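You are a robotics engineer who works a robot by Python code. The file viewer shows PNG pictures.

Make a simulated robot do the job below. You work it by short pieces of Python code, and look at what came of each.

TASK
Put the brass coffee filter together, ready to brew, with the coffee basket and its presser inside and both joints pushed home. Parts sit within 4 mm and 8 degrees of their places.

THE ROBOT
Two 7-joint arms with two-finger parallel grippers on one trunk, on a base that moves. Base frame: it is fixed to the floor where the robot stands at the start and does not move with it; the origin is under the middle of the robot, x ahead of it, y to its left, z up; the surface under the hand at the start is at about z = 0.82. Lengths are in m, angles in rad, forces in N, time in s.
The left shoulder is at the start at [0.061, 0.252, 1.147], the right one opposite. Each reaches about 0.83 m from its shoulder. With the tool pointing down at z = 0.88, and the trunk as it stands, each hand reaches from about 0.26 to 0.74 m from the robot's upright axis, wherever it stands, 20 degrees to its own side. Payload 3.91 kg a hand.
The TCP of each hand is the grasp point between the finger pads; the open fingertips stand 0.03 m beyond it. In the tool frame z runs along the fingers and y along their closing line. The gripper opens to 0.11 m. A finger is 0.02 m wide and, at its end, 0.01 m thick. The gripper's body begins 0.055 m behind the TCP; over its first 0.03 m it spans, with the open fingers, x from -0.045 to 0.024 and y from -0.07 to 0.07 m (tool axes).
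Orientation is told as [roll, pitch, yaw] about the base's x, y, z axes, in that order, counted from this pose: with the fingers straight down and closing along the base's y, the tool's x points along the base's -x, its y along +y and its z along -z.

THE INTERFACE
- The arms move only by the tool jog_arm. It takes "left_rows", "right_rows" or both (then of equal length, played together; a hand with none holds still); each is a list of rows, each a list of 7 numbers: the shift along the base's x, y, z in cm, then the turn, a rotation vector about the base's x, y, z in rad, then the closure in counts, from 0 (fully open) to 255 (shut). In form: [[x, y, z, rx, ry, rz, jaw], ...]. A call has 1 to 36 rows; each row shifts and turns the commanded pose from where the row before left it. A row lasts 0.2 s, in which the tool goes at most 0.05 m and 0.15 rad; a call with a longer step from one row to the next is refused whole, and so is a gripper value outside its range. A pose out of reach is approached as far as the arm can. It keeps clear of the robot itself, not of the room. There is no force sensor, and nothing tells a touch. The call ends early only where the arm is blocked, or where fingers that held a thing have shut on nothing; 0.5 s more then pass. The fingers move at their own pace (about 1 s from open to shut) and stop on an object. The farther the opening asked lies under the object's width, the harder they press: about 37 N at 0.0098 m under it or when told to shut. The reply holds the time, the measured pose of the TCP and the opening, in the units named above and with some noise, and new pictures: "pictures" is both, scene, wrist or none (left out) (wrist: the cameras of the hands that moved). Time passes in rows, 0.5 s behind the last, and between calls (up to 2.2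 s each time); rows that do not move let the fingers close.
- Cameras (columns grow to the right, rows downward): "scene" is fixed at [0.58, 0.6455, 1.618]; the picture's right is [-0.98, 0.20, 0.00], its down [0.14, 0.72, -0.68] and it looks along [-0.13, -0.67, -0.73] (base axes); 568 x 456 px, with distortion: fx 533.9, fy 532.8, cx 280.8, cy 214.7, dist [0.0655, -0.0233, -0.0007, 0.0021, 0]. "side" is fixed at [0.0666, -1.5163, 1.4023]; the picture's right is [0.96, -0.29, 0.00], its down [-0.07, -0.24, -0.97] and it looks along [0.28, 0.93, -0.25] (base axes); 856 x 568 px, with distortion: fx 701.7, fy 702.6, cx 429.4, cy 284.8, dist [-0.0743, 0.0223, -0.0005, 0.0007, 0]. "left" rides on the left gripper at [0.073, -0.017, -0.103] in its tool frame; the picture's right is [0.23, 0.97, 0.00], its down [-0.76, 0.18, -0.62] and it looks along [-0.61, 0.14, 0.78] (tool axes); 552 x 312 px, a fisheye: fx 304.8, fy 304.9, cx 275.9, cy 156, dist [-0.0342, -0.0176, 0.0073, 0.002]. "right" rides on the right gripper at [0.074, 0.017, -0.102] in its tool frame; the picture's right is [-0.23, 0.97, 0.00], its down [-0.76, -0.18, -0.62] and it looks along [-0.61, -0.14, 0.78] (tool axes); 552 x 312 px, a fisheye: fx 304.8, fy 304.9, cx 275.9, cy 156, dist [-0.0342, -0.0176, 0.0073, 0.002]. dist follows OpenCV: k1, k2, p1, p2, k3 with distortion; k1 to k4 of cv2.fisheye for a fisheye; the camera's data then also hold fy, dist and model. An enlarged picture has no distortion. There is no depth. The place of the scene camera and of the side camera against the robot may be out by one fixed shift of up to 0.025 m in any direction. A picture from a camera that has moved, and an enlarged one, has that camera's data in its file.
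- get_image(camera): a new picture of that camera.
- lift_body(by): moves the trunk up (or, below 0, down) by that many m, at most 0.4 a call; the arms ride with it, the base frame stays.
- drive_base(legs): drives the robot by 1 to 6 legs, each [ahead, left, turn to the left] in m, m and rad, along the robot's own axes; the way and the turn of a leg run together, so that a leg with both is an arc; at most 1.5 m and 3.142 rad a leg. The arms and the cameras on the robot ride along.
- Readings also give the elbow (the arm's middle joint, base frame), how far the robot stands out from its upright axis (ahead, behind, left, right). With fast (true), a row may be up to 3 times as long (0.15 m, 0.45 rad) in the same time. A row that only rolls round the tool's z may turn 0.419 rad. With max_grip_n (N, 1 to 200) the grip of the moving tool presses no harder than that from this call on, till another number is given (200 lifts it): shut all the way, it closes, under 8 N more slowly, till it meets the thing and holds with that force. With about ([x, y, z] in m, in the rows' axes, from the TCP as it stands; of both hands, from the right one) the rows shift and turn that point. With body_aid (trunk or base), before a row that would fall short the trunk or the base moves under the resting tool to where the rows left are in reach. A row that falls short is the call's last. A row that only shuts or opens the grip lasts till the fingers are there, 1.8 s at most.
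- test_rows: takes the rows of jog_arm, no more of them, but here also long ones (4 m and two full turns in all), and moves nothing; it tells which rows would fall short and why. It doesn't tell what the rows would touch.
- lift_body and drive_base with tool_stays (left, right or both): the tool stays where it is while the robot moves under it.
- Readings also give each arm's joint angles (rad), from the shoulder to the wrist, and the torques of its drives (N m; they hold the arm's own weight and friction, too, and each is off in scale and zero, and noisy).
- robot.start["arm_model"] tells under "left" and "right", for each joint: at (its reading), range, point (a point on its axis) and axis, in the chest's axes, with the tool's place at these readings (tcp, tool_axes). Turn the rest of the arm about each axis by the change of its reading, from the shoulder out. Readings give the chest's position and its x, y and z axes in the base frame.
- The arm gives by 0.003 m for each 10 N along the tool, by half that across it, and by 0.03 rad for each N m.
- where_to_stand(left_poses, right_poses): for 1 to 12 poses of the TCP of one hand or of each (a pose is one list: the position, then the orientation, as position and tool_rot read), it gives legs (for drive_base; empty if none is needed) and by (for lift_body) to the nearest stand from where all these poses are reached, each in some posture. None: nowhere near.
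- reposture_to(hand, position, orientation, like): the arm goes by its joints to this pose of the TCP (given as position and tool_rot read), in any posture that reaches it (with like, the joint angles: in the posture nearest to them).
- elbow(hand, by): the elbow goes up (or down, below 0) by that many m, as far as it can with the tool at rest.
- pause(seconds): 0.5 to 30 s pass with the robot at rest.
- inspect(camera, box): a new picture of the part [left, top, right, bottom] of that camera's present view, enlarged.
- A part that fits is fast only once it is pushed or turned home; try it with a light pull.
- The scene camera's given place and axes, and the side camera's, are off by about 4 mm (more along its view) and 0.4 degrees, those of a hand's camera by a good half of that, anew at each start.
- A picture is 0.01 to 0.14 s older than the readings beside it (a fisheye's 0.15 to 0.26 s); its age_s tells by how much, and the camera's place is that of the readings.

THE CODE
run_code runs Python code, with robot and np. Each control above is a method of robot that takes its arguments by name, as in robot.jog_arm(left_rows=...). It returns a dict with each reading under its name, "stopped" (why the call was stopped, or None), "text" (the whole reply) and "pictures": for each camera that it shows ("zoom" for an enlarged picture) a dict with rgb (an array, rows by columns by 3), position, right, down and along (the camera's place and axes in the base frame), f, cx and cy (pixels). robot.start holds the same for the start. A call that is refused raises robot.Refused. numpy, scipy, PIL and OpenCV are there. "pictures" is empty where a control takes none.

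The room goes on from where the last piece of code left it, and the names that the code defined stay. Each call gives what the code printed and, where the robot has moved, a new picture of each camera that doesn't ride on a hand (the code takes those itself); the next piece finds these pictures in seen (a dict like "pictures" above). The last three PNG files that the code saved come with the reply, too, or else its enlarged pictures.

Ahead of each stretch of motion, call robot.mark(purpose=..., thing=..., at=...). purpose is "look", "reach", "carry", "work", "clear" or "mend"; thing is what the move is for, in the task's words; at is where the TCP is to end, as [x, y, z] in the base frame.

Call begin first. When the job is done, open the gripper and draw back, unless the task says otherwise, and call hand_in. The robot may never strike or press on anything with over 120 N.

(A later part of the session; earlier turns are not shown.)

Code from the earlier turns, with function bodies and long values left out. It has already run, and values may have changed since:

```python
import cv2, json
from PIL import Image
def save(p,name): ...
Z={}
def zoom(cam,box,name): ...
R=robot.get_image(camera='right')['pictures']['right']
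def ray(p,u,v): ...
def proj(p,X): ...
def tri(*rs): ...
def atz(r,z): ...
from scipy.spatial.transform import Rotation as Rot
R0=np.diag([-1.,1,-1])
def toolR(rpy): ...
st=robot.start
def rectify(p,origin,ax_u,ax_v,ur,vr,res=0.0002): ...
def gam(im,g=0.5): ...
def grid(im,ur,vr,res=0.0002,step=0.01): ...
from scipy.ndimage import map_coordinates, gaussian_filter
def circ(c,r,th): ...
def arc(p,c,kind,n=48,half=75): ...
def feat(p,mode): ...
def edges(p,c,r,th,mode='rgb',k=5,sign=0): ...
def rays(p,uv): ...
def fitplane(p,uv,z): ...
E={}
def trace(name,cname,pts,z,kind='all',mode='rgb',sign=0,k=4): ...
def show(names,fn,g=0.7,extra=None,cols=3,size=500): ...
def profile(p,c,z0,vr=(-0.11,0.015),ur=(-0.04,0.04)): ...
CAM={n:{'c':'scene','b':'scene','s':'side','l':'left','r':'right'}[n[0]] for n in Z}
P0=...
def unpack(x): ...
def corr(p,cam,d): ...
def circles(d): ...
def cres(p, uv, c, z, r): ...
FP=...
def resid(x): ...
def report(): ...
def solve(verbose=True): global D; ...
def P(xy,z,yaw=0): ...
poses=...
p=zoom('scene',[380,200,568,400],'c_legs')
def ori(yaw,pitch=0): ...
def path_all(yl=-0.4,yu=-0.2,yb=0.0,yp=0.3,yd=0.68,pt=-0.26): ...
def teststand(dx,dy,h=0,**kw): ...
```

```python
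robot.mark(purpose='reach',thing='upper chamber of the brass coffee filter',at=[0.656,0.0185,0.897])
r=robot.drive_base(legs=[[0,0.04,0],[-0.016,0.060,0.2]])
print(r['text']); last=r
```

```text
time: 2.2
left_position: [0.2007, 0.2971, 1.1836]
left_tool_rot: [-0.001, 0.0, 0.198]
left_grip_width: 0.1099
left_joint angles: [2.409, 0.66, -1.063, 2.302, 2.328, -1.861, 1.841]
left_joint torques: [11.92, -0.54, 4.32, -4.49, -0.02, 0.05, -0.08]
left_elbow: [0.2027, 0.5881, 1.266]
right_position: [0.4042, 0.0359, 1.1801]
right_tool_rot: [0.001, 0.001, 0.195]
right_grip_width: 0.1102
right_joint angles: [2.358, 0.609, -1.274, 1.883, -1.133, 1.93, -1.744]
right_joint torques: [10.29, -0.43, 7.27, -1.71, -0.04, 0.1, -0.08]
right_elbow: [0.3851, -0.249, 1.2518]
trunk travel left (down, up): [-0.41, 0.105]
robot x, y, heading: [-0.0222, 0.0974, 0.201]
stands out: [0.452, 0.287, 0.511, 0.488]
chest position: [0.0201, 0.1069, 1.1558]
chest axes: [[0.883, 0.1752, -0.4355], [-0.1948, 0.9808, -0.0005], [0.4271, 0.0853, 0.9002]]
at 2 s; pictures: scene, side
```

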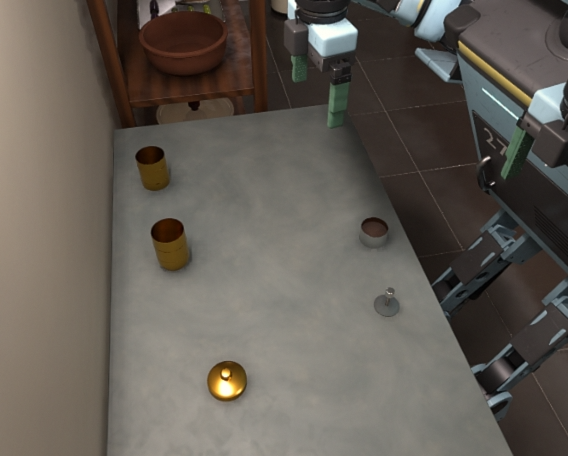

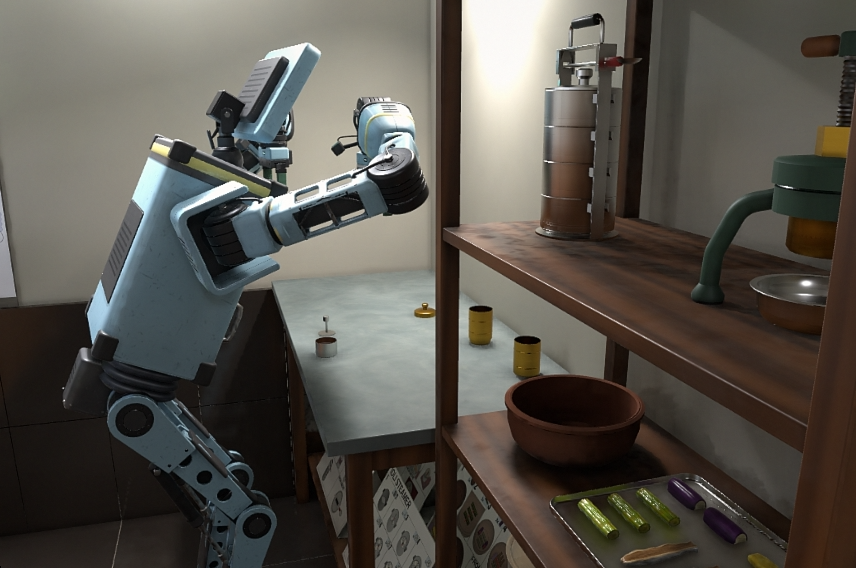

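```python
import io,contextlib
def quiet(f,*a,**k):
    with contextlib.redirect_stdout(io.StringIO()): return f(*a,**k)
AN=np.array([[-0.2258,0.9742,0],[-0.7618,-0.1767,-0.6233],[-0.6072,-0.1405,0.782]]).T
AN=Rot.from_matrix(AN).as_matrix(); MN=np.array([0.074,0.017,-0.102])
ST={}   # station -> prior pose
STA={}  # picture -> station
def station(name,r,pic=None):
    pic=pic or robot.get_image(camera='right')['pictures']['right']
    Rc=Rot.from_matrix(np.stack([pic['right'],pic['down'],pic['along']],1)@AN.T);Tc=pic['position']-Rc.apply(MN)
    Rr=Rot.from_matrix(toolR(r['right_tool_rot']));Tr=np.array(r['right_position'])
    Rm=Rot.from_quat([Rc.as_quat(),Rr.as_quat()]).mean()
    ST[name]=dict(T=(Tc+Tr)/2,R=Rm.as_matrix(),w=r['right_grip_width'],pic=pic)
    P0['T'+name]=([0,0,0],[.001]*3);P0['R'+name]=([0,0,0],[.0015,.0015,.0025])
    print('station',name,'reading',Tr,r['right_tool_rot'],'from cam',Tc,Rot.from_matrix(Rc.as_matrix()@R0).as_euler('xyz'))
    return pic
def pose(s,d):
    return ST[s]['T']+d.get('T'+s,0),Rot.from_rotvec(d.get('R'+s,np.zeros(3))).as_matrix()@ST[s]['R']
def handcam(p,s,d):
    T,Rm=pose(s,d);q=dict(p);q['position']=T+Rm@(MN+AN@d['tright'])
    B=Rm@AN@Rot.from_rotvec(d['rright']).as_matrix();q['right'],q['down'],q['along']=B.T
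    return q
def cam(n,d=None):
    d=d or D
    return handcam(Z[n],STA[n],d) if CAM[n]=='right' else corr(Z[n],CAM[n],d)
station('s0',st,R)
for n in Z: STA[n]='s0'
station('s1',last)
def shot(camera,s,name,pts,margin=1.25):
    full=handcam(ST[s]['pic'],s,D) if camera=='right' else corr(st['pictures'][camera],camera,D)
    uv=proj(full,np.array(pts));H,W=full['rgb'].shape[:2]
    lo,hi=uv.min(0),uv.max(0);c=(lo+hi)/2;h=np.maximum((hi-lo)/2*margin,20)
    box=[max(0,int(c[0]-h[0])),max(0,int(c[1]-h[1])),min(W,int(c[0]+h[0])+1),min(H,int(c[1]+h[1])+1)]
    Z[name]=robot.inspect(camera=camera,box=box)['pictures']['zoom'];CAM[name]=camera;STA[name]=s
    return Z[name]
TH=np.linspace(0,2*np.pi,24,endpoint=False)
def cyl(xy,z0,z1,r): return np.vstack([circ([*xy[:2],z0],r,TH),circ([*xy[:2],z1],r,TH)])
def mosaic(names,fn,g=0.75,cols=3,h=480):
    ims=[cv2.resize(gam(Z[n]['rgb'],g),None,fx=h/Z[n]['rgb'].shape[0],fy=h/Z[n]['rgb'].shape[0]) if h else gam(Z[n]['rgb'],g) for n in names]
    H=max(i.shape[0] for i in ims);ims=[np.pad(i,((0,H-i.shape[0]),(0,0),(0,0))) for i in ims]
    Image.fromarray(np.hstack(ims)).save(fn)
save(ST['s1']['pic'],'w.png')
T,Rm=pose('s1',D)
for sy,nm in ((-1,'c1_fa'),(1,'c1_fb')):
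    shot('scene','s1',nm,[T+Rm@[x,sy*.056,z] for x in(-.01,.01) for z in (0,.03)])
    print(nm,proj(cam(nm),[T+Rm@[x*D['fw'],sy*D['fy'],D['fz']] for x in(-1,1)]))
mosaic(['c1_fa','c1_fb'],'m.png',h=0)
```

```text
station s0 reading [ 0.408  -0.1449  1.1805] [-0.001, -0.001, 0.001] from cam [ 0.4067 -0.1433  1.1815] [ 0.0001 -0.     -0.    ]
station s1 reading [0.4042 0.0359 1.1801] [0.001, 0.001, 0.195] from cam [0.4072 0.0353 1.1802] [ 0.0006 -0.0022  0.1931]
c1_fa [[217.4941 347.419 ]
 [350.0814 316.2305]]
c1_fb [[200.7003 346.749 ]
 [342.5848 309.5494]]
at 2 s; pictures: w.png, m.png
```

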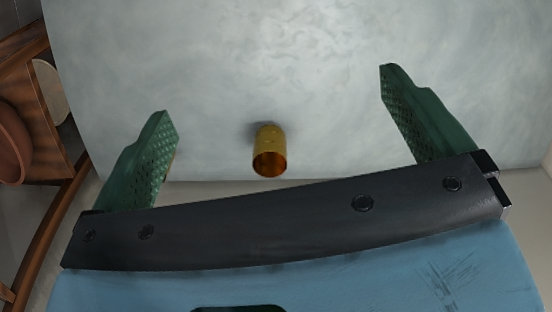

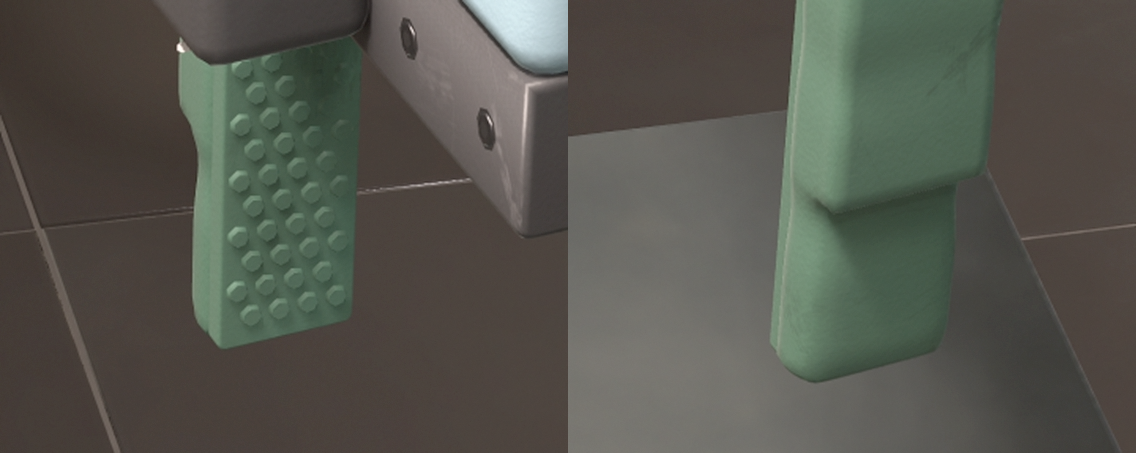

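```python
FP+= [('c1_fa','right',-1,-1,221,349),('c1_fa','right',1,-1,351,319),('c1_fb','right',-1,1,202,346)]
def auto(name,cname,kind='all',mode='g',sign=1,k=12,spec=None,store=True,n=48):
    p=cam(name); c,z,r=spec or circles(D)[cname]; q=np.array([c[0],c[1],r])
    # coarse 2-D search for the best overall edge response, then refine
    th=arc(p,[*c,z],kind,n);uv=proj(p,circ([*c,z],r,th));t=proj(p,circ([*c,z],r,th+.01))-uv;t/=np.linalg.norm(t,axis=1)[:,None]
    nn=np.stack([t[:,1],-t[:,0]],1);nn*=np.sign(((uv-proj(p,np.array([*c,z]))[0])*nn).sum(1))[:,None]
    F=feat(p,mode).sum(2);best=(-1e9,None)
    for du in range(-k,k+1):
        for dv in range(-k,k+1):
            a=uv+[du,dv]+1.5*nn;b=uv+[du,dv]-1.5*nn
            g=map_coordinates(F,[a[:,1],a[:,0]],order=1,mode='nearest')-map_coordinates(F,[b[:,1],b[:,0]],order=1,mode='nearest')
            g=sign*g if sign else np.abs(g); sc=(np.sign(g)*np.sqrt(np.abs(g))).sum()
            if sc>best[0]: best=(sc,(du,dv))
    q,_=fitplane(p,uv+best[1],z)
    for kk in (4,2.5):
        cc=[q[0],q[1],z];e_=edges(p,cc,q[2],arc(p,cc,kind,n),mode,kk,sign);q,e=fitplane(p,e_,z)
    e_=e_[np.abs(cres(p,e_,q[:2],z,q[2]))<1.2]
    if store: E[(name,cname)]=e_
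    print(name,cname,'shift',best[1],np.round(q*1000,2),'z %.4f'%z,'%.2f mm'%(e*1000),len(e_));return q
def resid(x):
    d=unpack(x);C=circles(d);out=[x];cc={}
    for (n,cn),uv in E.items():
        if cn not in C: continue
        if n not in cc: cc[n]=cam(n,d)
        e=cres(cc[n],uv,*C[cn])/2.0; out.append(3*np.arcsinh(e/3))
    for n,h,sx,sy,u,v in FP:
        if h=='left': X=np.array(st[h+'_position'])+d['n'+h]+toolR(st[h+'_tool_rot'])@[sx*d['fw'],sy*d['fy'],d['fz']]
        else:
            T,Rm=pose(STA[n],d);X=T+Rm@[sx*d['fw'],sy*(d['fy']-.055+min(ST[STA[n]]['w'],.11)/2),d['fz']]
        out.append((proj(cam(n,d),X)[0]-[u,v])/1.5)
    return np.concatenate(out)
shot('right','s1','r1_up',cyl(D['up'],.82,.905,.03))
auto('r1_up','up_in')
solve(['tz','low','up','bask','press','lid','Ts0','Ts1','Rs1','tright','rright','fz','fy','Hu','Hl'])
T,Rm=pose('s1',D);print(T,Rot.from_matrix(Rm@R0).as_euler('xyz'))
from scipy.interpolate import PchipInterpolator
from scipy.spatial.transform import Slerp
CMD=dict(p=T.copy(),R=Rot.from_matrix(Rm@R0),j=0.)
def cnt(w): return float(np.clip(255*(1-w/0.11),0,255))
def plan(ctrl,Rn=None,jaw=None,n=None,speed=0.15,rot=(0,.8),jw=(0,.7)):
    # Bezier through control points, eased at both ends
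    C=np.array([CMD['p']]+[np.array(c,float) for c in ctrl]);from math import comb
    t=np.linspace(0,1,400)[:,None];m=len(C)-1
    B=sum(comb(m,i)*t**i*(1-t)**(m-i)*C[i] for i in range(m+1))
    s=np.r_[0,np.cumsum(np.linalg.norm(np.diff(B,axis=0),axis=1))]
    n=n or max(3,int(np.ceil(s[-1]/speed/.2)));u=np.arange(1,n+1)/n;sm=lambda u:(1-np.cos(np.pi*np.clip(u,0,1)))/2
    Pp=np.stack([np.interp(sm(u)*s[-1],s,B[:,i]) for i in range(3)],1)
    Rn=CMD['R'] if Rn is None else Rn;jaw=CMD['j'] if jaw is None else jaw
    Rs=Slerp([0,1],Rot.concatenate([CMD['R'],Rn]))(sm((u-rot[0])/(rot[1]-rot[0])))
    J=CMD['j']+(jaw-CMD['j'])*np.clip((u-jw[0])/(jw[1]-jw[0]),0,1)
    return [(Pp[i],Rs[i],J[i]) for i in range(n)]
def torows(tr):
    p,Rc=CMD['p'],CMD['R'];rows=[]
    for q,Rn,j in tr: rows.append([float(a) for a in (*((q-p)*100),*(Rn*Rc.inv()).as_rotvec(),round(j))]);p,Rc=q,Rn
    return rows
def go(tr,test=True):
    global last
    rows=torows(tr)
    if test:
        t=robot.test_rows(right_rows=rows)['text']
        if 'every row' not in t: print('NOT MOVED:',t);raise RuntimeError(t)
    last=robot.jog_arm(right_rows=rows);CMD.update(p=tr[-1][0].copy(),R=tr[-1][1],j=tr[-1][2])
    print('t',last['time'],'stopped',last['stopped'],'cmd',CMD['p'],'read',last['right_position'],last['right_tool_rot'],'w',last['right_grip_width'])
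    print('  q',last['right_joint angles'],'tau',last['right_joint torques'],'elbow',last['right_elbow'],'chest',last['chest position'])
    return last
u=D['up'];tr=plan([(u[0]-.02,u[1],1.1),(*u,1.05),(*u,1.0),(*u,.902)],ori(-0.2),cnt(.085),speed=.13)
print(np.array([t[0] for t in tr]));print(robot.test_rows(right_rows=torows(tr))['text'])
```

```text
r1_up up_in shift (3, -2) [655.2   19.27  28.06] z 0.9041 0.05 mm 47
tz 0.8196 +- [1.3]
low [ 0.6799 -0.2   ] +- [1. 1.]
up [0.6554 0.0192] +- [0.9 0.8]
bask [0.2796 0.0406] +- [0.7 0.7]
press [0.3032 0.1908] +- [0.7 0.7]
lid [0.5897 0.2755] +- [0.9 0.9]
Hl 0.0744 +- [0.4]
Hu 0.0847 +- [0.3]
fy 0.0559 +- [0.2]
fz 0.0305 +- [0.9]
tright [0.0018 0.003  0.0003] +- [0.3 0.6 0.9]
rright [-0.0034  0.0004 -0.0004] +- [1.6 1.7 1.6]
Ts0 [ 0.      0.0009 -0.0011] +- [0.6 0.7 0.6]
Ts1 [-0.0004  0.0001 -0.0005] +- [0.6 0.7 0.6]
Rs1 [ 0.     -0.0014 -0.0011] +- [1.3 1.2 1.8]
cost 23.849778913981126 795
[0.4053 0.0357 1.1796] [ 0.0005 -0.002   0.193 ]
[[0.4087 0.0355 1.1785]
 [0.4187 0.0347 1.175 ]
 [0.4348 0.0336 1.1691]
 [0.4566 0.0321 1.161 ]
 [0.4831 0.0302 1.1504]
 [0.5132 0.0281 1.1374]
 [0.5456 0.0259 1.1217]
 [0.5784 0.0237 1.1026]
 [0.6091 0.0218 1.0793]
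 [0.6338 0.0203 1.0505]
 [0.648  0.0195 1.0176]
 [0.6535 0.0193 0.9852]
 [0.655  0.0192 0.9567]
 [0.6554 0.0192 0.9334]
 [0.6554 0.0192 0.9162]
 [0.6554 0.0192 0.9056]
 [0.6554 0.0192 0.902 ]]
every row is in reach
at 2 s; pictures: scene, side, 078_zoom.png
```

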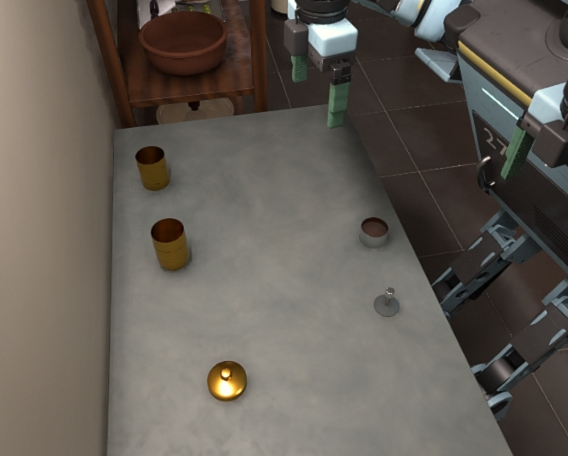

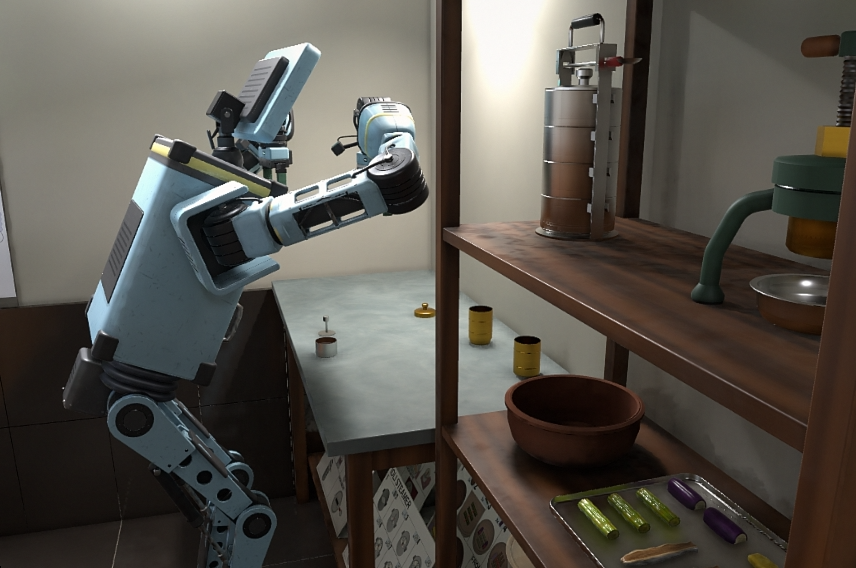

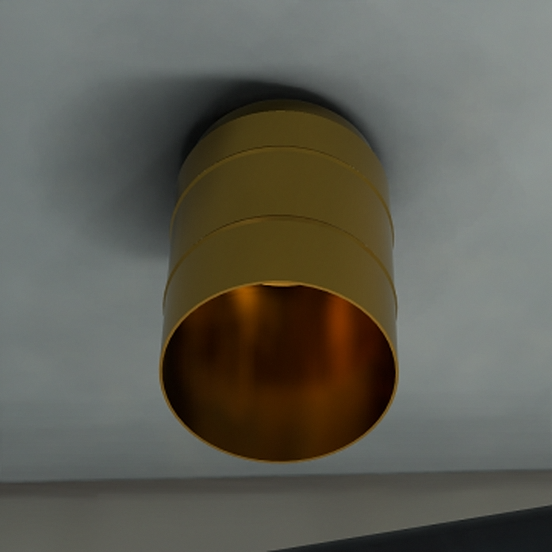

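```python
CMD['R']=ori(0.194)
u=D['up']
robot.mark(purpose='reach',thing='upper chamber of the brass coffee filter',at=[float(u[0]),float(u[1]),0.895])
go(plan([(u[0]-.02,u[1],1.1),(*u,1.05),(*u,1.0),(*u,.895)],ori(-0.2),cnt(.085),speed=.13))
save(station('s2',last),'w.png')
shot('right','s2','r2_up',cyl(u,.82,.905,.03),1.1)
shot('side','s2','s2_up',cyl(u,.82,.93,.04),1.1)
shot('scene','s2','c2_up',cyl(u,.82,.93,.04),1.1)
mosaic(['r2_up','s2_up','c2_up'],'m.png',h=0)
auto('r2_up','up_in',k=20)
```

```text
t 6.0 stopped None cmd [0.6554 0.0192 0.895 ] read [0.6575, 0.0175, 0.8958] [-0.004, 0.003, -0.198] w 0.0848
  q [1.99, 0.389, -1.73, 0.972, -1.499, 1.417, -2.168] tau [14.54, 0.13, 6.62, -1.01, -0.04, -0.08, -0.11] elbow [0.4199, -0.1736, 1.1307] chest [0.0202, 0.1064, 1.1562]
station s2 reading [0.6575 0.0175 0.8958] [-0.004, 0.003, -0.198] from cam [0.6561 0.019  0.8966] [-0.0022  0.0019 -0.1993]
r2_up up_in shift (4, 11) [657.81  18.8   28.7 ] z 0.9043 0.10 mm 24
at 6 s; pictures: scene, side, w.png, m.png
```

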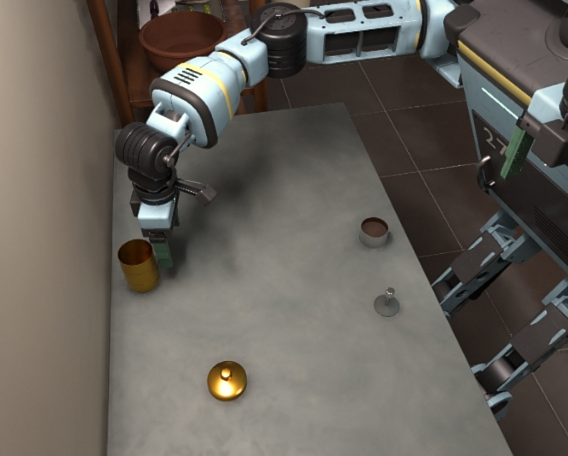

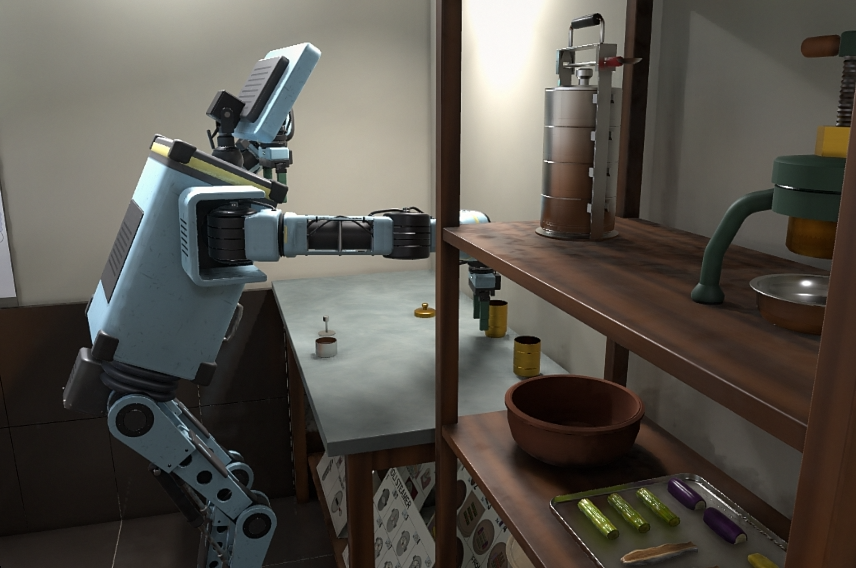

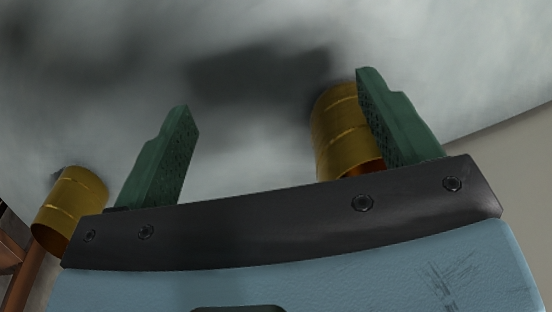

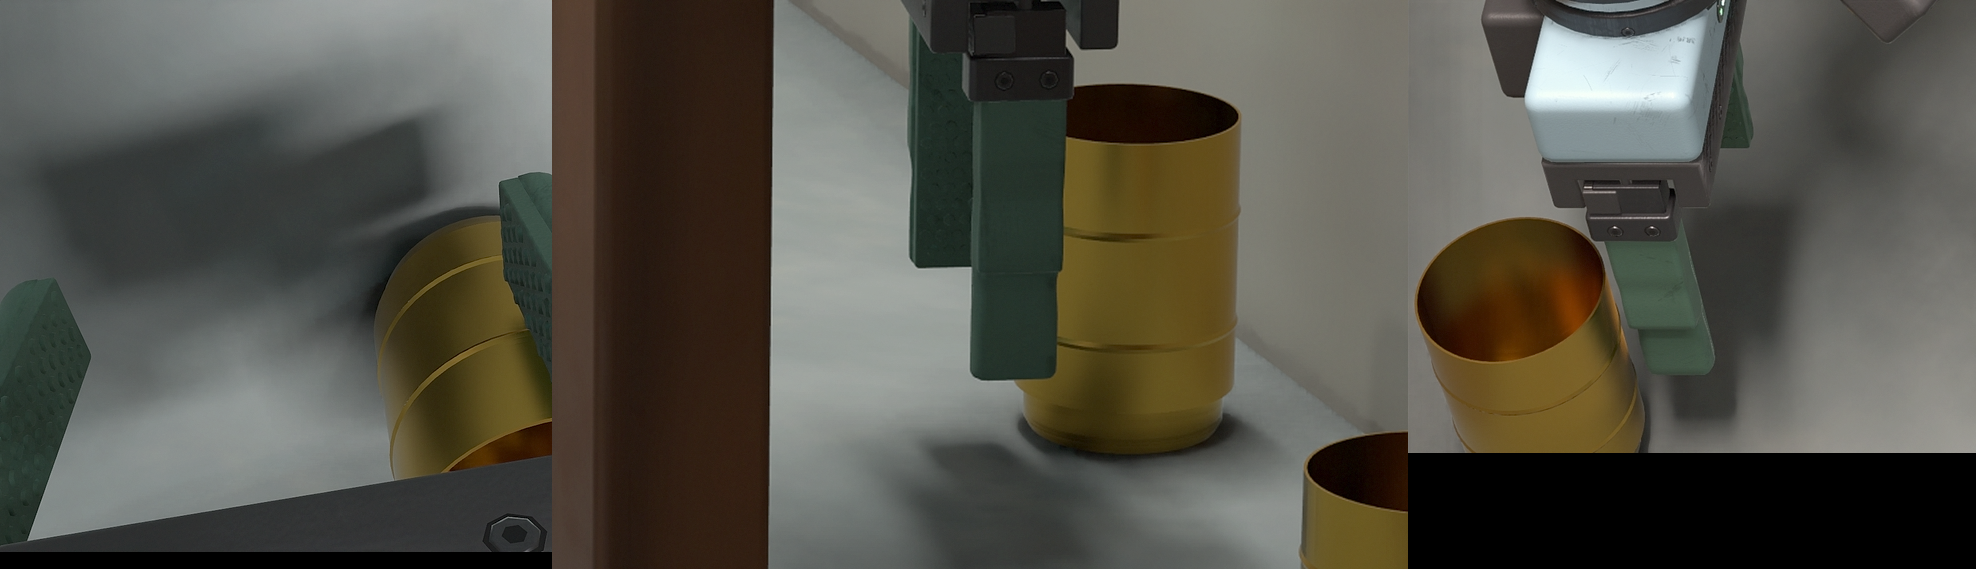

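```python
del E[('r2_up','up_in')]
print(last['text'])
g=atz(ray(cam('c2_up'),1511-1408,289),D['tz']+D['Hu']);print(g)
P0['up2']=(list(g[:2]),[1,1]);D['up2']=g[:2]
circles0=circles
EXTRA={}
def circles(d):
    C=circles0(d)
    for k,f in EXTRA.items(): C[k]=f(d)
    return C
EXTRA['up2_in']=lambda d:(d['up2'],d['tz']+d['Hu'],d['Ri'])
EXTRA['up2_out']=lambda d:(d['up2'],d['tz']+d['Hu'],d['Ro'])
shot('scene','s2','c2_up2',cyl(g,.82,.905,.03),1.1)
auto('c2_up2','up2_in',(-65,65),k=5);auto('c2_up2','up2_out',(95,230),'b',k=5)
auto('s2_up','up2_in',(-20,190),k=8)
for nm,key,cn,kind,mode,sg in (('low','low','low_out',(95,265),'b',1),('bask','bask','bask_in','all','b',1),('press','press','disc',(100,260),'lin',1),('lid','lid','lid_sh',(100,260),'b',1)):
    camn='side' if nm=='low' else 'scene'
    shot(camn,'s2','x2_'+nm,cyl(D[key],.82,.89,.03),1.1)
    if nm=='low': auto('x2_low','low_in',k=6,store=False)
    else: auto('x2_'+nm,cn,kind,mode,sg,k=6,store=False)
    print('  was',D[key])
T,Rm=pose('s2',D)
print('finger side',proj(cam('s2_up'),[T+Rm@[x*D['fw'],D['fy']-.055+.0424,D['fz']] for x in(-1,1)])+[552,0])
print('cup in tool',Rm.T@(np.array([*g])-T))
mosaic(['c2_up2','x2_low','x2_bask'],'m.png',h=0)
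```

```text
time: 6.0
left_position: [0.201, 0.2967, 1.1837]
left_tool_rot: [0.001, 0.0, 0.198]
left_grip_width: 0.1099
left_joint angles: [2.407, 0.661, -1.063, 2.304, 2.327, -1.861, 1.841]
left_joint torques: [11.75, -1.01, 4.29, -4.64, 0.0, 0.0, -0.08]
left_elbow: [0.2027, 0.5881, 1.266]
right_position: [0.6575, 0.0175, 0.8958]
right_tool_rot: [-0.004, 0.003, -0.198]
right_grip_width: 0.0848
right_joint angles: [1.99, 0.389, -1.73, 0.972, -1.499, 1.417, -2.168]
right_joint torques: [14.54, 0.13, 6.62, -1.01, -0.04, -0.08, -0.11]
right_elbow: [0.4199, -0.1736, 1.1307]
right joints allow a turn about the tool's z of: [5.236, -0.698]
trunk travel left (down, up): [-0.41, 0.105]
robot x, y, heading: [-0.0222, 0.0975, 0.201]
stands out: [0.702, 0.287, 0.511, 0.423]
chest position: [0.0202, 0.1064, 1.1562]
chest axes: [[0.8832, 0.1755, -0.435], [-0.1949, 0.9808, 0.0], [0.4266, 0.0847, 0.9005]]
[0.7105 0.0576 0.9043]
c2_up2 up2_in shift (-1, -1) [710.76  57.33  28.08] z 0.9043 0.02 mm 17
c2_up2 up2_out shift (-1, 0) [710.76  57.35  28.89] z 0.9043 0.02 mm 18
s2_up up2_in shift (1, 0) [710.98  57.27  27.9 ] z 0.9043 0.04 mm 28
x2_low low_in shift (0, 1) [ 679.99 -200.2    28.06] z 0.8941 0.05 mm 48
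  was [ 0.6799 -0.2   ]
x2_bask bask_in shift (0, 0) [279.4   40.55  25.06] z 0.8531 0.09 mm 43
  was [0.2796 0.0406]
x2_press disc shift (1, 0) [303.17 190.7   22.02] z 0.8222 0.06 mm 16
  was [0.3032 0.1908]
x2_lid lid_sh shift (0, 0) [589.71 275.47  30.2 ] z 0.8313 0.01 mm 21
  was [0.5897 0.2755]
finger side [[994.8601 265.8302]
 [920.9229 267.7682]]
cup in tool [-0.0448  0.0491 -0.0084]
at 6 s; pictures: m.png
```

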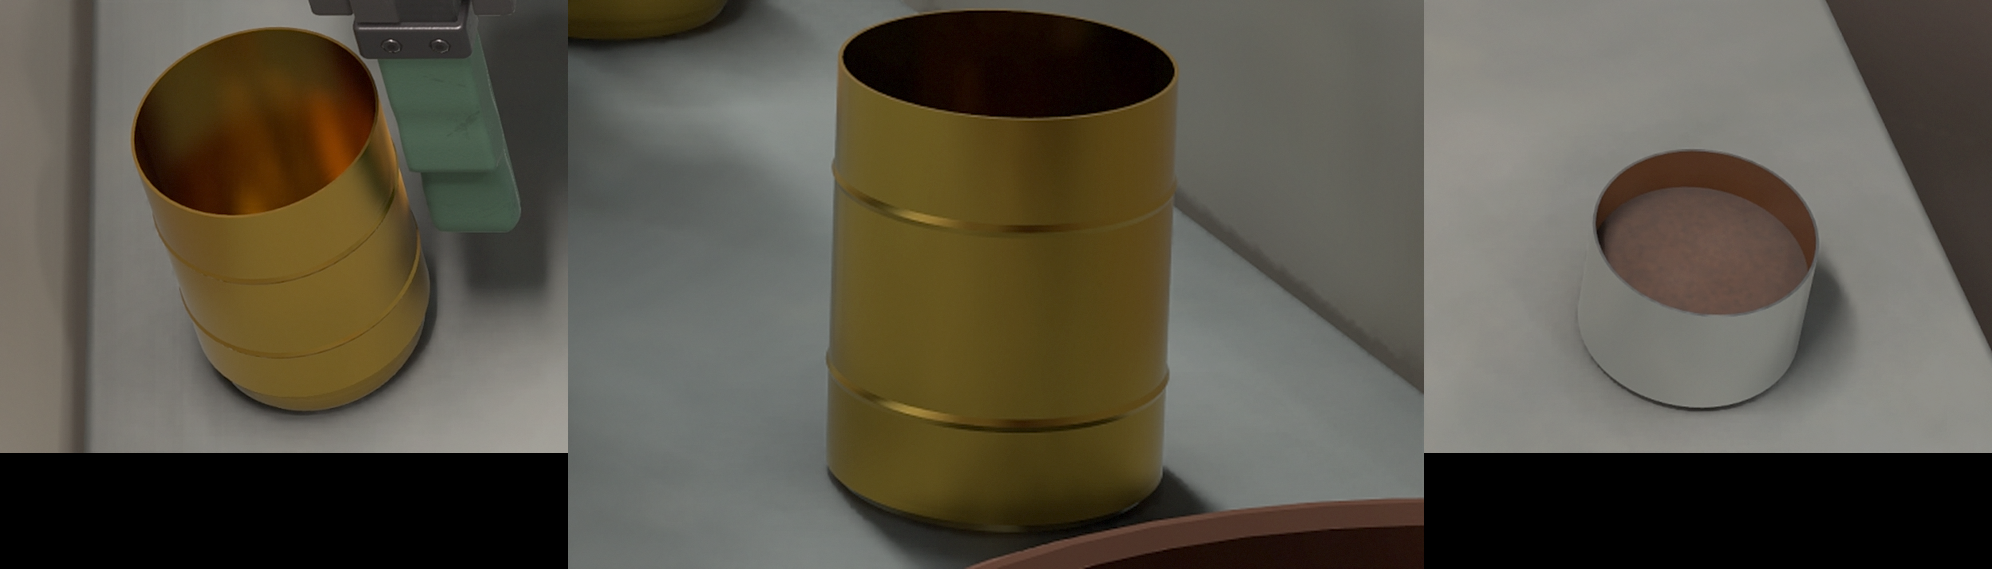

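```python
u=np.array([.7108,.0573]);D['up2']=u
fw=np.array([np.cos(-.2),np.sin(-.2),0]);lf=np.array([-np.sin(-.2),np.cos(-.2),0])
p0=CMD['p'];goal=np.array([u[0]-.002,u[1],.892])
tr=plan([p0+lf*.035-fw*.010,p0+lf*.048-fw*.008,goal-[.035,0,0],goal],ori(-0.05,-.24),cnt(.098),n=10,rot=(.35,.95),jw=(0.1,.4))
def clearance(tr,xy,ztop,r=.029):
    out=[]
    prev=(CMD['p'],CMD['R'],CMD['j'])
    for cur in tr:
        m=1
        for a in (0.25,.5,.75,1):
            p=prev[0]*(1-a)+cur[0]*a;Rm=Slerp([0,1],Rot.concatenate([prev[1],cur[1]]))(a).as_matrix()@R0
            for j in (prev[2],cur[2]):
                w=.11*(1-j/255)/2
                F=np.array([[x,s*(w+y),z] for x in(-.01,0,.01) for y in(0,.007,.015) for s in(-1,1) for z in np.linspace(-.055,.03,10)])
                X=p+F@Rm.T;m=min(m,np.maximum(np.hypot(*(X[:,:2]-xy).T)-r,X[:,2]-ztop).min())
        out.append(round(m*1000,1));prev=cur
    return out
print(np.array([t[0] for t in tr]));print(clearance(tr,u,.905))
print(robot.test_rows(right_rows=torows(tr))['text'])
```

```text
[[0.6553 0.0214 0.895 ]
 [0.6549 0.0276 0.895 ]
 [0.6548 0.0373 0.895 ]
 [0.6563 0.0495 0.8948]
 [0.665  0.059  0.8939]
 [0.6785 0.0595 0.8929]
 [0.6907 0.0582 0.8923]
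 [0.7004 0.0575 0.8921]
 [0.7066 0.0573 0.892 ]
 [0.7088 0.0573 0.892 ]]
[np.float64(7.9), np.float64(8.7), np.float64(11.0), np.float64(16.4), np.float64(23.2), np.float64(21.6), np.float64(19.3), np.float64(19.2), np.float64(19.6), np.float64(19.8)]
every row is in reach
at 6 s; pictures: scene, side
```

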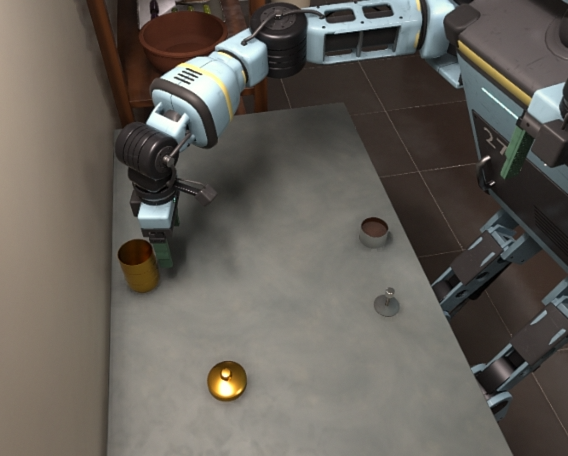

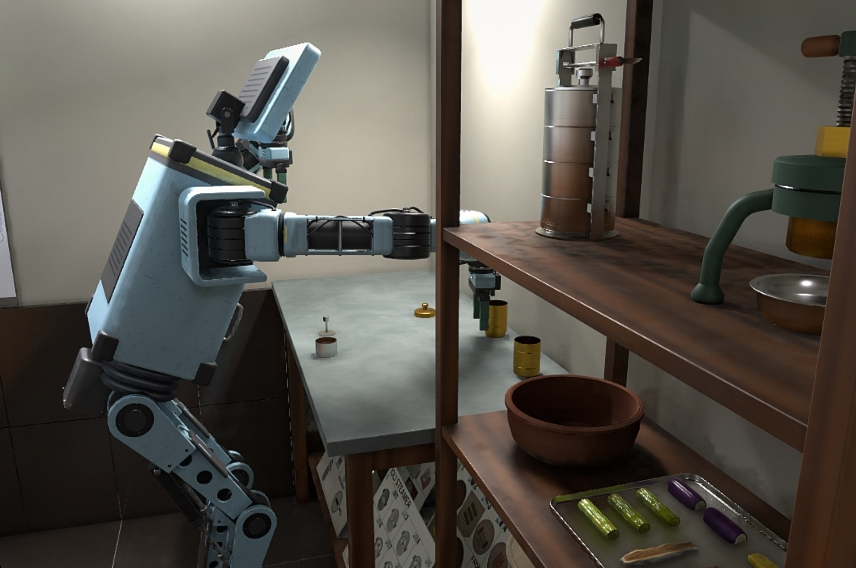

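```python
tr=plan([p0+lf*.035-fw*.008,p0+lf*.048-fw*.006,goal-[.035,0,0],goal],ori(-0.05,-.24),n=9,rot=(.35,.95))
print(clearance(tr,u,.905));assert min(clearance(tr,u,.905))>6
robot.mark(purpose='mend',thing='upper chamber of the brass coffee filter',at=goal.tolist())
go(tr)
save(station('s3',last),'w.png')
shot('right','s3','r3_up',cyl(u,.82,.905,.03),1.1)
shot('side','s3','s3_up',cyl(u,.82,.92,.04),1.1)
shot('scene','s3','c3_up',cyl(u,.82,.92,.04),1.1)
mosaic(['r3_up','s3_up','c3_up'],'m.png',h=0)
auto('r3_up','up2_in',k=20,store=False);auto('s3_up','up2_in',k=6,store=False)
```

```text
[np.float64(7.9), np.float64(8.7), np.float64(10.8), np.float64(15.4), np.float64(17.6), np.float64(13.2), np.float64(12.7), np.float64(13.0), np.float64(13.3)]
t 8.2 stopped None cmd [0.7088 0.0573 0.892 ] read [0.7095, 0.0562, 0.8931] [-0.003, -0.238, -0.05] w 0.0848
  q [1.977, 0.241, -1.761, 0.792, -1.641, 1.237, -2.302] tau [15.57, 0.39, 5.7, -0.2, -0.4, -0.4, 0.04] elbow [0.4182, -0.1246, 1.1264] chest [0.0202, 0.1066, 1.1562]
station s3 reading [0.7095 0.0562 0.8931] [-0.003, -0.238, -0.05] from cam [0.7104 0.058  0.8935] [-0.0031 -0.2382 -0.0516]
r3_up up2_in shift (7, 4) [711.74  58.22  28.11] z 0.9043 0.13 mm 28
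s3_up up2_in shift (0, 0) [710.69  57.19  28.1 ] z 0.9043 0.16 mm 36
at 8 s; pictures: scene, side, w.png, m.png
```

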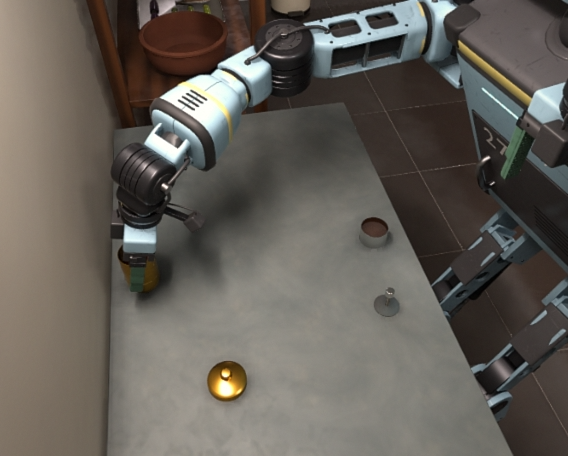

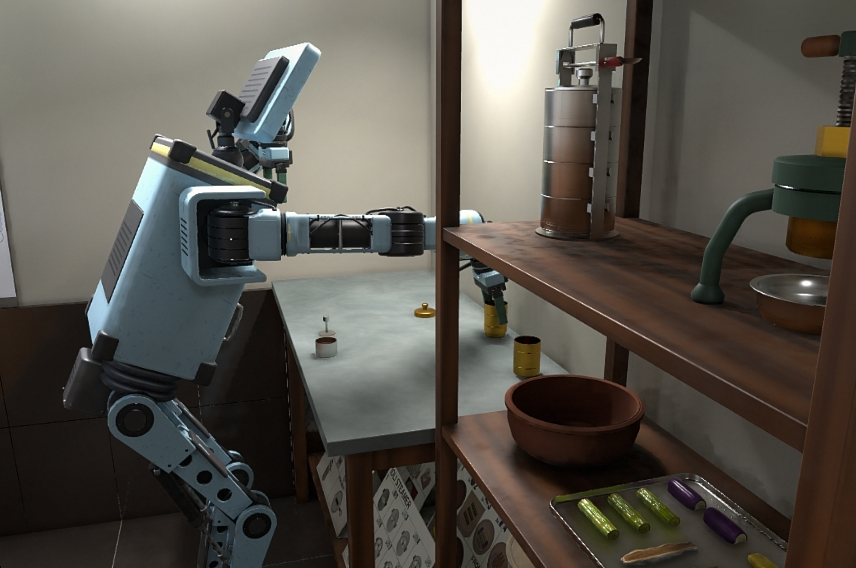

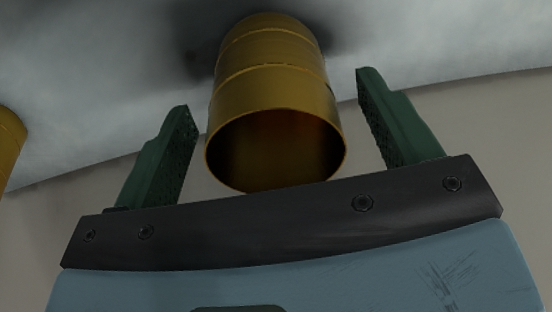

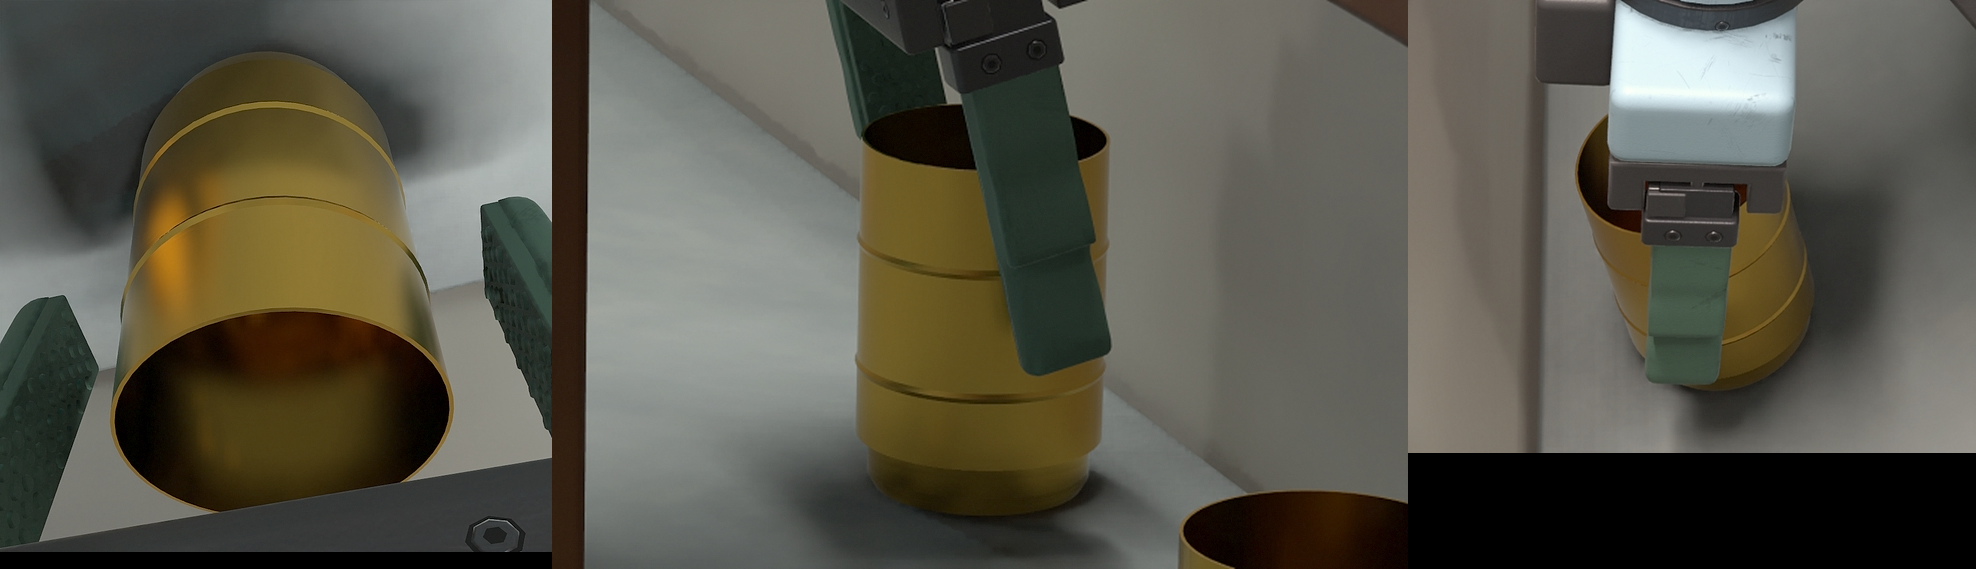

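```python
def grip(j,**kw):
    global last
    last=robot.jog_arm(right_rows=[[0,0,0,0,0,0,int(round(j))]],**kw);CMD['j']=float(round(j))
    print('t',last['time'],'grip',round(j),'asked %.4f'%(.11*(1-round(j)/255)),'w',last['right_grip_width'],last['stopped'],last['right_position'],last['right_tool_rot'],'tau',last['right_joint torques']);return last['right_grip_width']
robot.mark(purpose='reach',thing='upper chamber of the brass coffee filter',at=goal.tolist())
w=grip(255)
assert .052<w<.060
l=D['low'];yl=-.25
tl=np.array([l[0]-.002*np.cos(yl),l[1]-.002*np.sin(yl),.9734])
p0=CMD['p']
tr=plan([(p0[0]-.003,p0[1],.99),(tl[0],-.05,1.015),(tl[0],tl[1],1.01),tl],ori(yl,-.24),speed=.11,rot=(.2,.8))
print(np.array([t[0] for t in tr]))
assert all(t[0][2]>.973 for t in tr if np.hypot(*(t[0][:2]-l))<.09)
robot.mark(purpose='carry',thing='upper chamber of the brass coffee filter',at=tl.tolist())
go(tr)
save(station('s4',last),'w.png')
shot('right','s4','r4',cyl(l,.89,.985,.03),1.1)
shot('side','s4','s4',cyl(l,.87,.99,.035),1.05)
shot('scene','s4','c4',cyl(l,.87,.95,.035),1.05)
mosaic(['r4','s4','c4'],'m.png',h=0)
```

```text
t 9.3 grip 255 asked 0.0000 w 0.0566 None [0.7095, 0.0559, 0.8932] [-0.002, -0.239, -0.043] tau [15.51, 0.21, 6.29, -0.52, -0.3, -0.23, -0.14]
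[[ 0.7087  0.0572  0.8955]
 [ 0.7082  0.0564  0.906 ]
 [ 0.7068  0.0528  0.9224]
 [ 0.7041  0.043   0.9427]
 [ 0.7001  0.0248  0.9626]
 [ 0.6954 -0.0011  0.9789]
 [ 0.6908 -0.0318  0.9904]
 [ 0.6867 -0.0647  0.9974]
 [ 0.6834 -0.0976  1.0007]
 [ 0.681  -0.1284  1.0007]
 [ 0.6794 -0.1557  0.998 ]
 [ 0.6785 -0.1777  0.9927]
 [ 0.6781 -0.1928  0.9851]
 [ 0.678  -0.199   0.9769]
 [ 0.678  -0.1996  0.9734]]
t 12.6 stopped None cmd [ 0.678  -0.1996  0.9734] read [0.6774, -0.2004, 0.975] [-0.003, -0.243, -0.248] w 0.0566
  q [2.162, 0.892, -1.765, 1.281, -1.646, 1.354, -2.295] tau [13.15, -0.87, 8.61, -1.01, -0.42, -0.42, -0.13] elbow [0.3595, -0.3293, 1.1739] chest [0.0206, 0.1065, 1.1555]
station s4 reading [ 0.6774 -0.2004  0.975 ] [-0.003, -0.243, -0.248] from cam [ 0.6777 -0.2001  0.9752] [-0.0054 -0.2419 -0.2483]
at 13 s; pictures: scene, side, w.png, m.png
```

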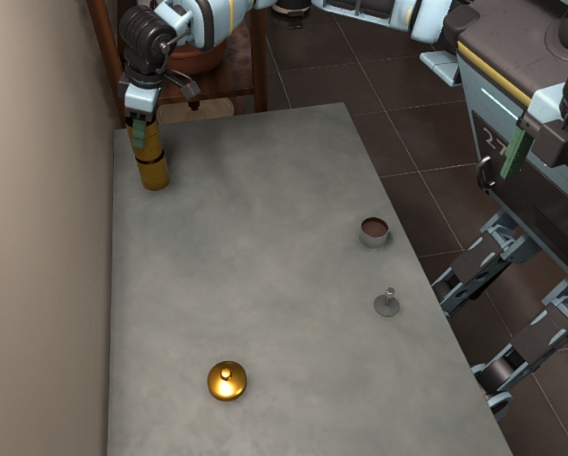

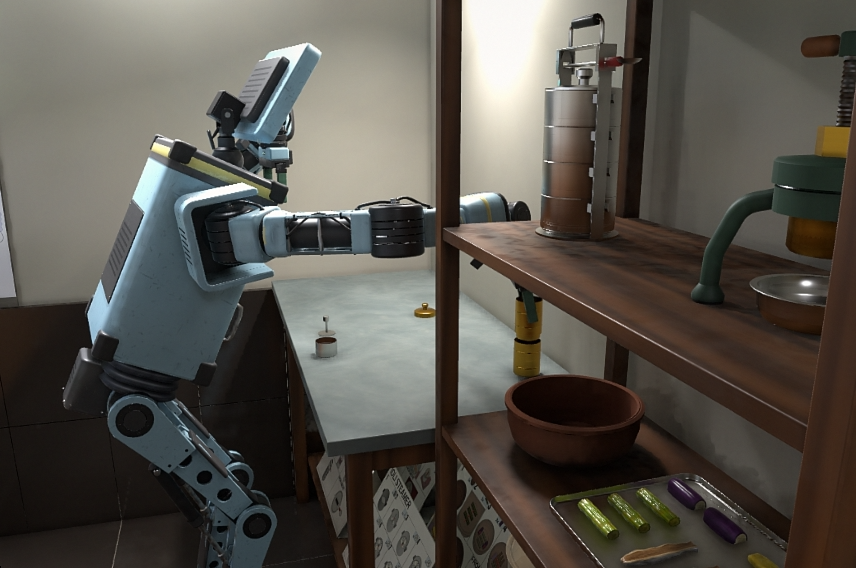

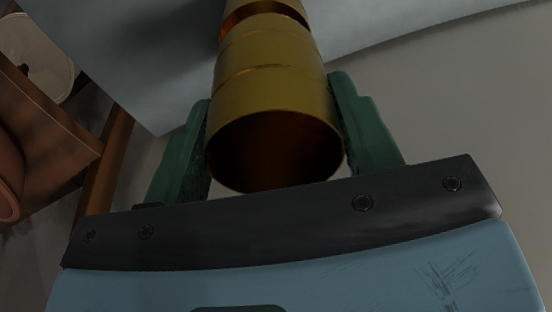

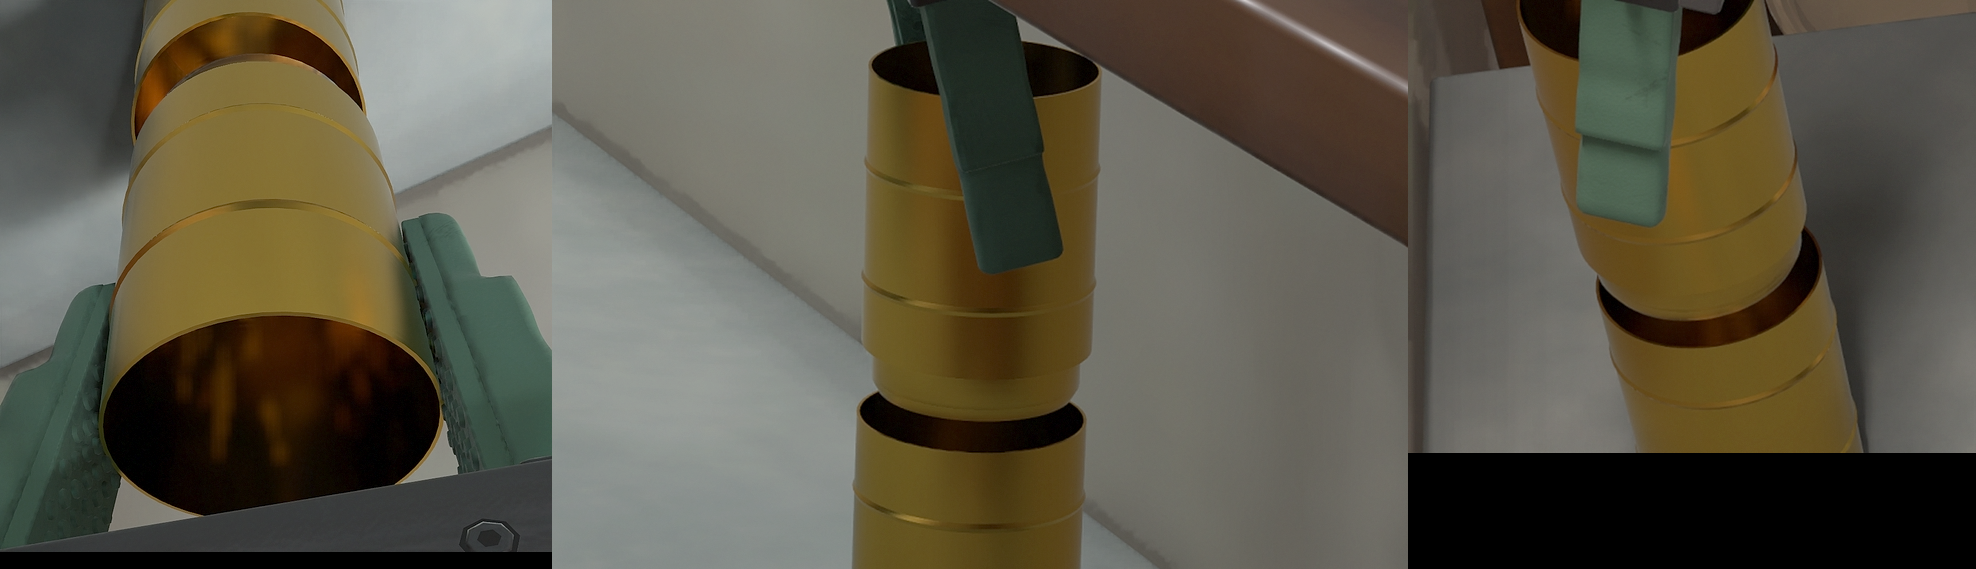

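```python
def lateral(name,xy,zs,R,k=.003,mode='b',sign=1,pr=True):
    p=cam(name);v=np.array(xy)-p['position'][:2];L=np.linalg.norm(v);v/=L;uu=np.array([v[1],-v[0]]);F=feat(p,mode);out=[]
    for z in zs:
        es=[]
        for sd in(-1,1):
            nrm=sd*uu*np.sqrt(1-(R/L)**2)-v*R/L
            s=np.arange(-k,k,.00002);acc=0
            for dz in np.linspace(-.001,.001,5):
                X=np.c_[np.array(xy)+(R+s)[:,None]*nrm,np.full(len(s),z+dz)];uv=proj(p,X)
                acc=acc+np.stack([map_coordinates(F[...,j],[uv[:,1],uv[:,0]],order=1,mode='nearest') for j in range(F.shape[2])],1)
            g=gaussian_filter(np.gradient(acc,axis=0),(8,0));g=sign*g.sum(1) if sign else np.linalg.norm(g,axis=1)
            es.append(s[g.argmax()])
        out.append(((es[1]-es[0])/2/np.sqrt(1-(R/L)**2),R+(es[0]+es[1])/2))
    out=np.array(out)
    if pr: print(name,'u',np.round(uu,2),'z',np.array(zs),'off',np.round(out[:,0]*1000,2),'R',np.round(out[:,1]*1000,2))
    return uu,out
for n in('s4','c4','r4'):
    lateral(n,l,[.88,.885,.89],.0289);lateral(n,l,[.917,.92,.925,.937,.945,.952,.97,.98],.0289)
```

```text
s4 u [ 0.9  -0.43] z [0.88  0.885 0.89 ] off [-0.05 -0.08 -0.05] R [28.87 28.86 28.83]
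s4 u [ 0.9  -0.43] z [0.917 0.92  0.925 0.937 0.945 0.952 0.97  0.98 ] off [0.78 0.71 0.62 0.56 0.49 0.44 0.3  0.21] R [28.6  28.63 28.66 28.7  28.71 28.74 28.78 28.77]
c4 u [-0.99 -0.11] z [0.88  0.885 0.89 ] off [-0.37 -1.07 -0.19] R [28.49 27.79 28.47]
c4 u [-0.99 -0.11] z [0.917 0.92  0.925 0.937 0.945 0.952 0.97  0.98 ] off [-1.54 -2.08 -1.26 -1.45 -1.42 -1.53 -0.12 -1.6 ] R [28.54 27.98 28.84 28.55 28.56 28.43 29.26 27.7 ]
r4 u [-0.42 -0.91] z [0.88  0.885 0.89 ] off [1.72 1.64 1.41] R [28.   28.53 28.51]
r4 u [-0.42 -0.91] z [0.917 0.92  0.925 0.937 0.945 0.952 0.97  0.98 ] off [ 0.64  0.9   0.65  0.55  0.18 -0.27  0.83  1.11] R [27.37 28.36 28.76 28.99 29.05 28.88 30.31 27.42]
at 13 s; pictures: none, as the robot has not moved
```

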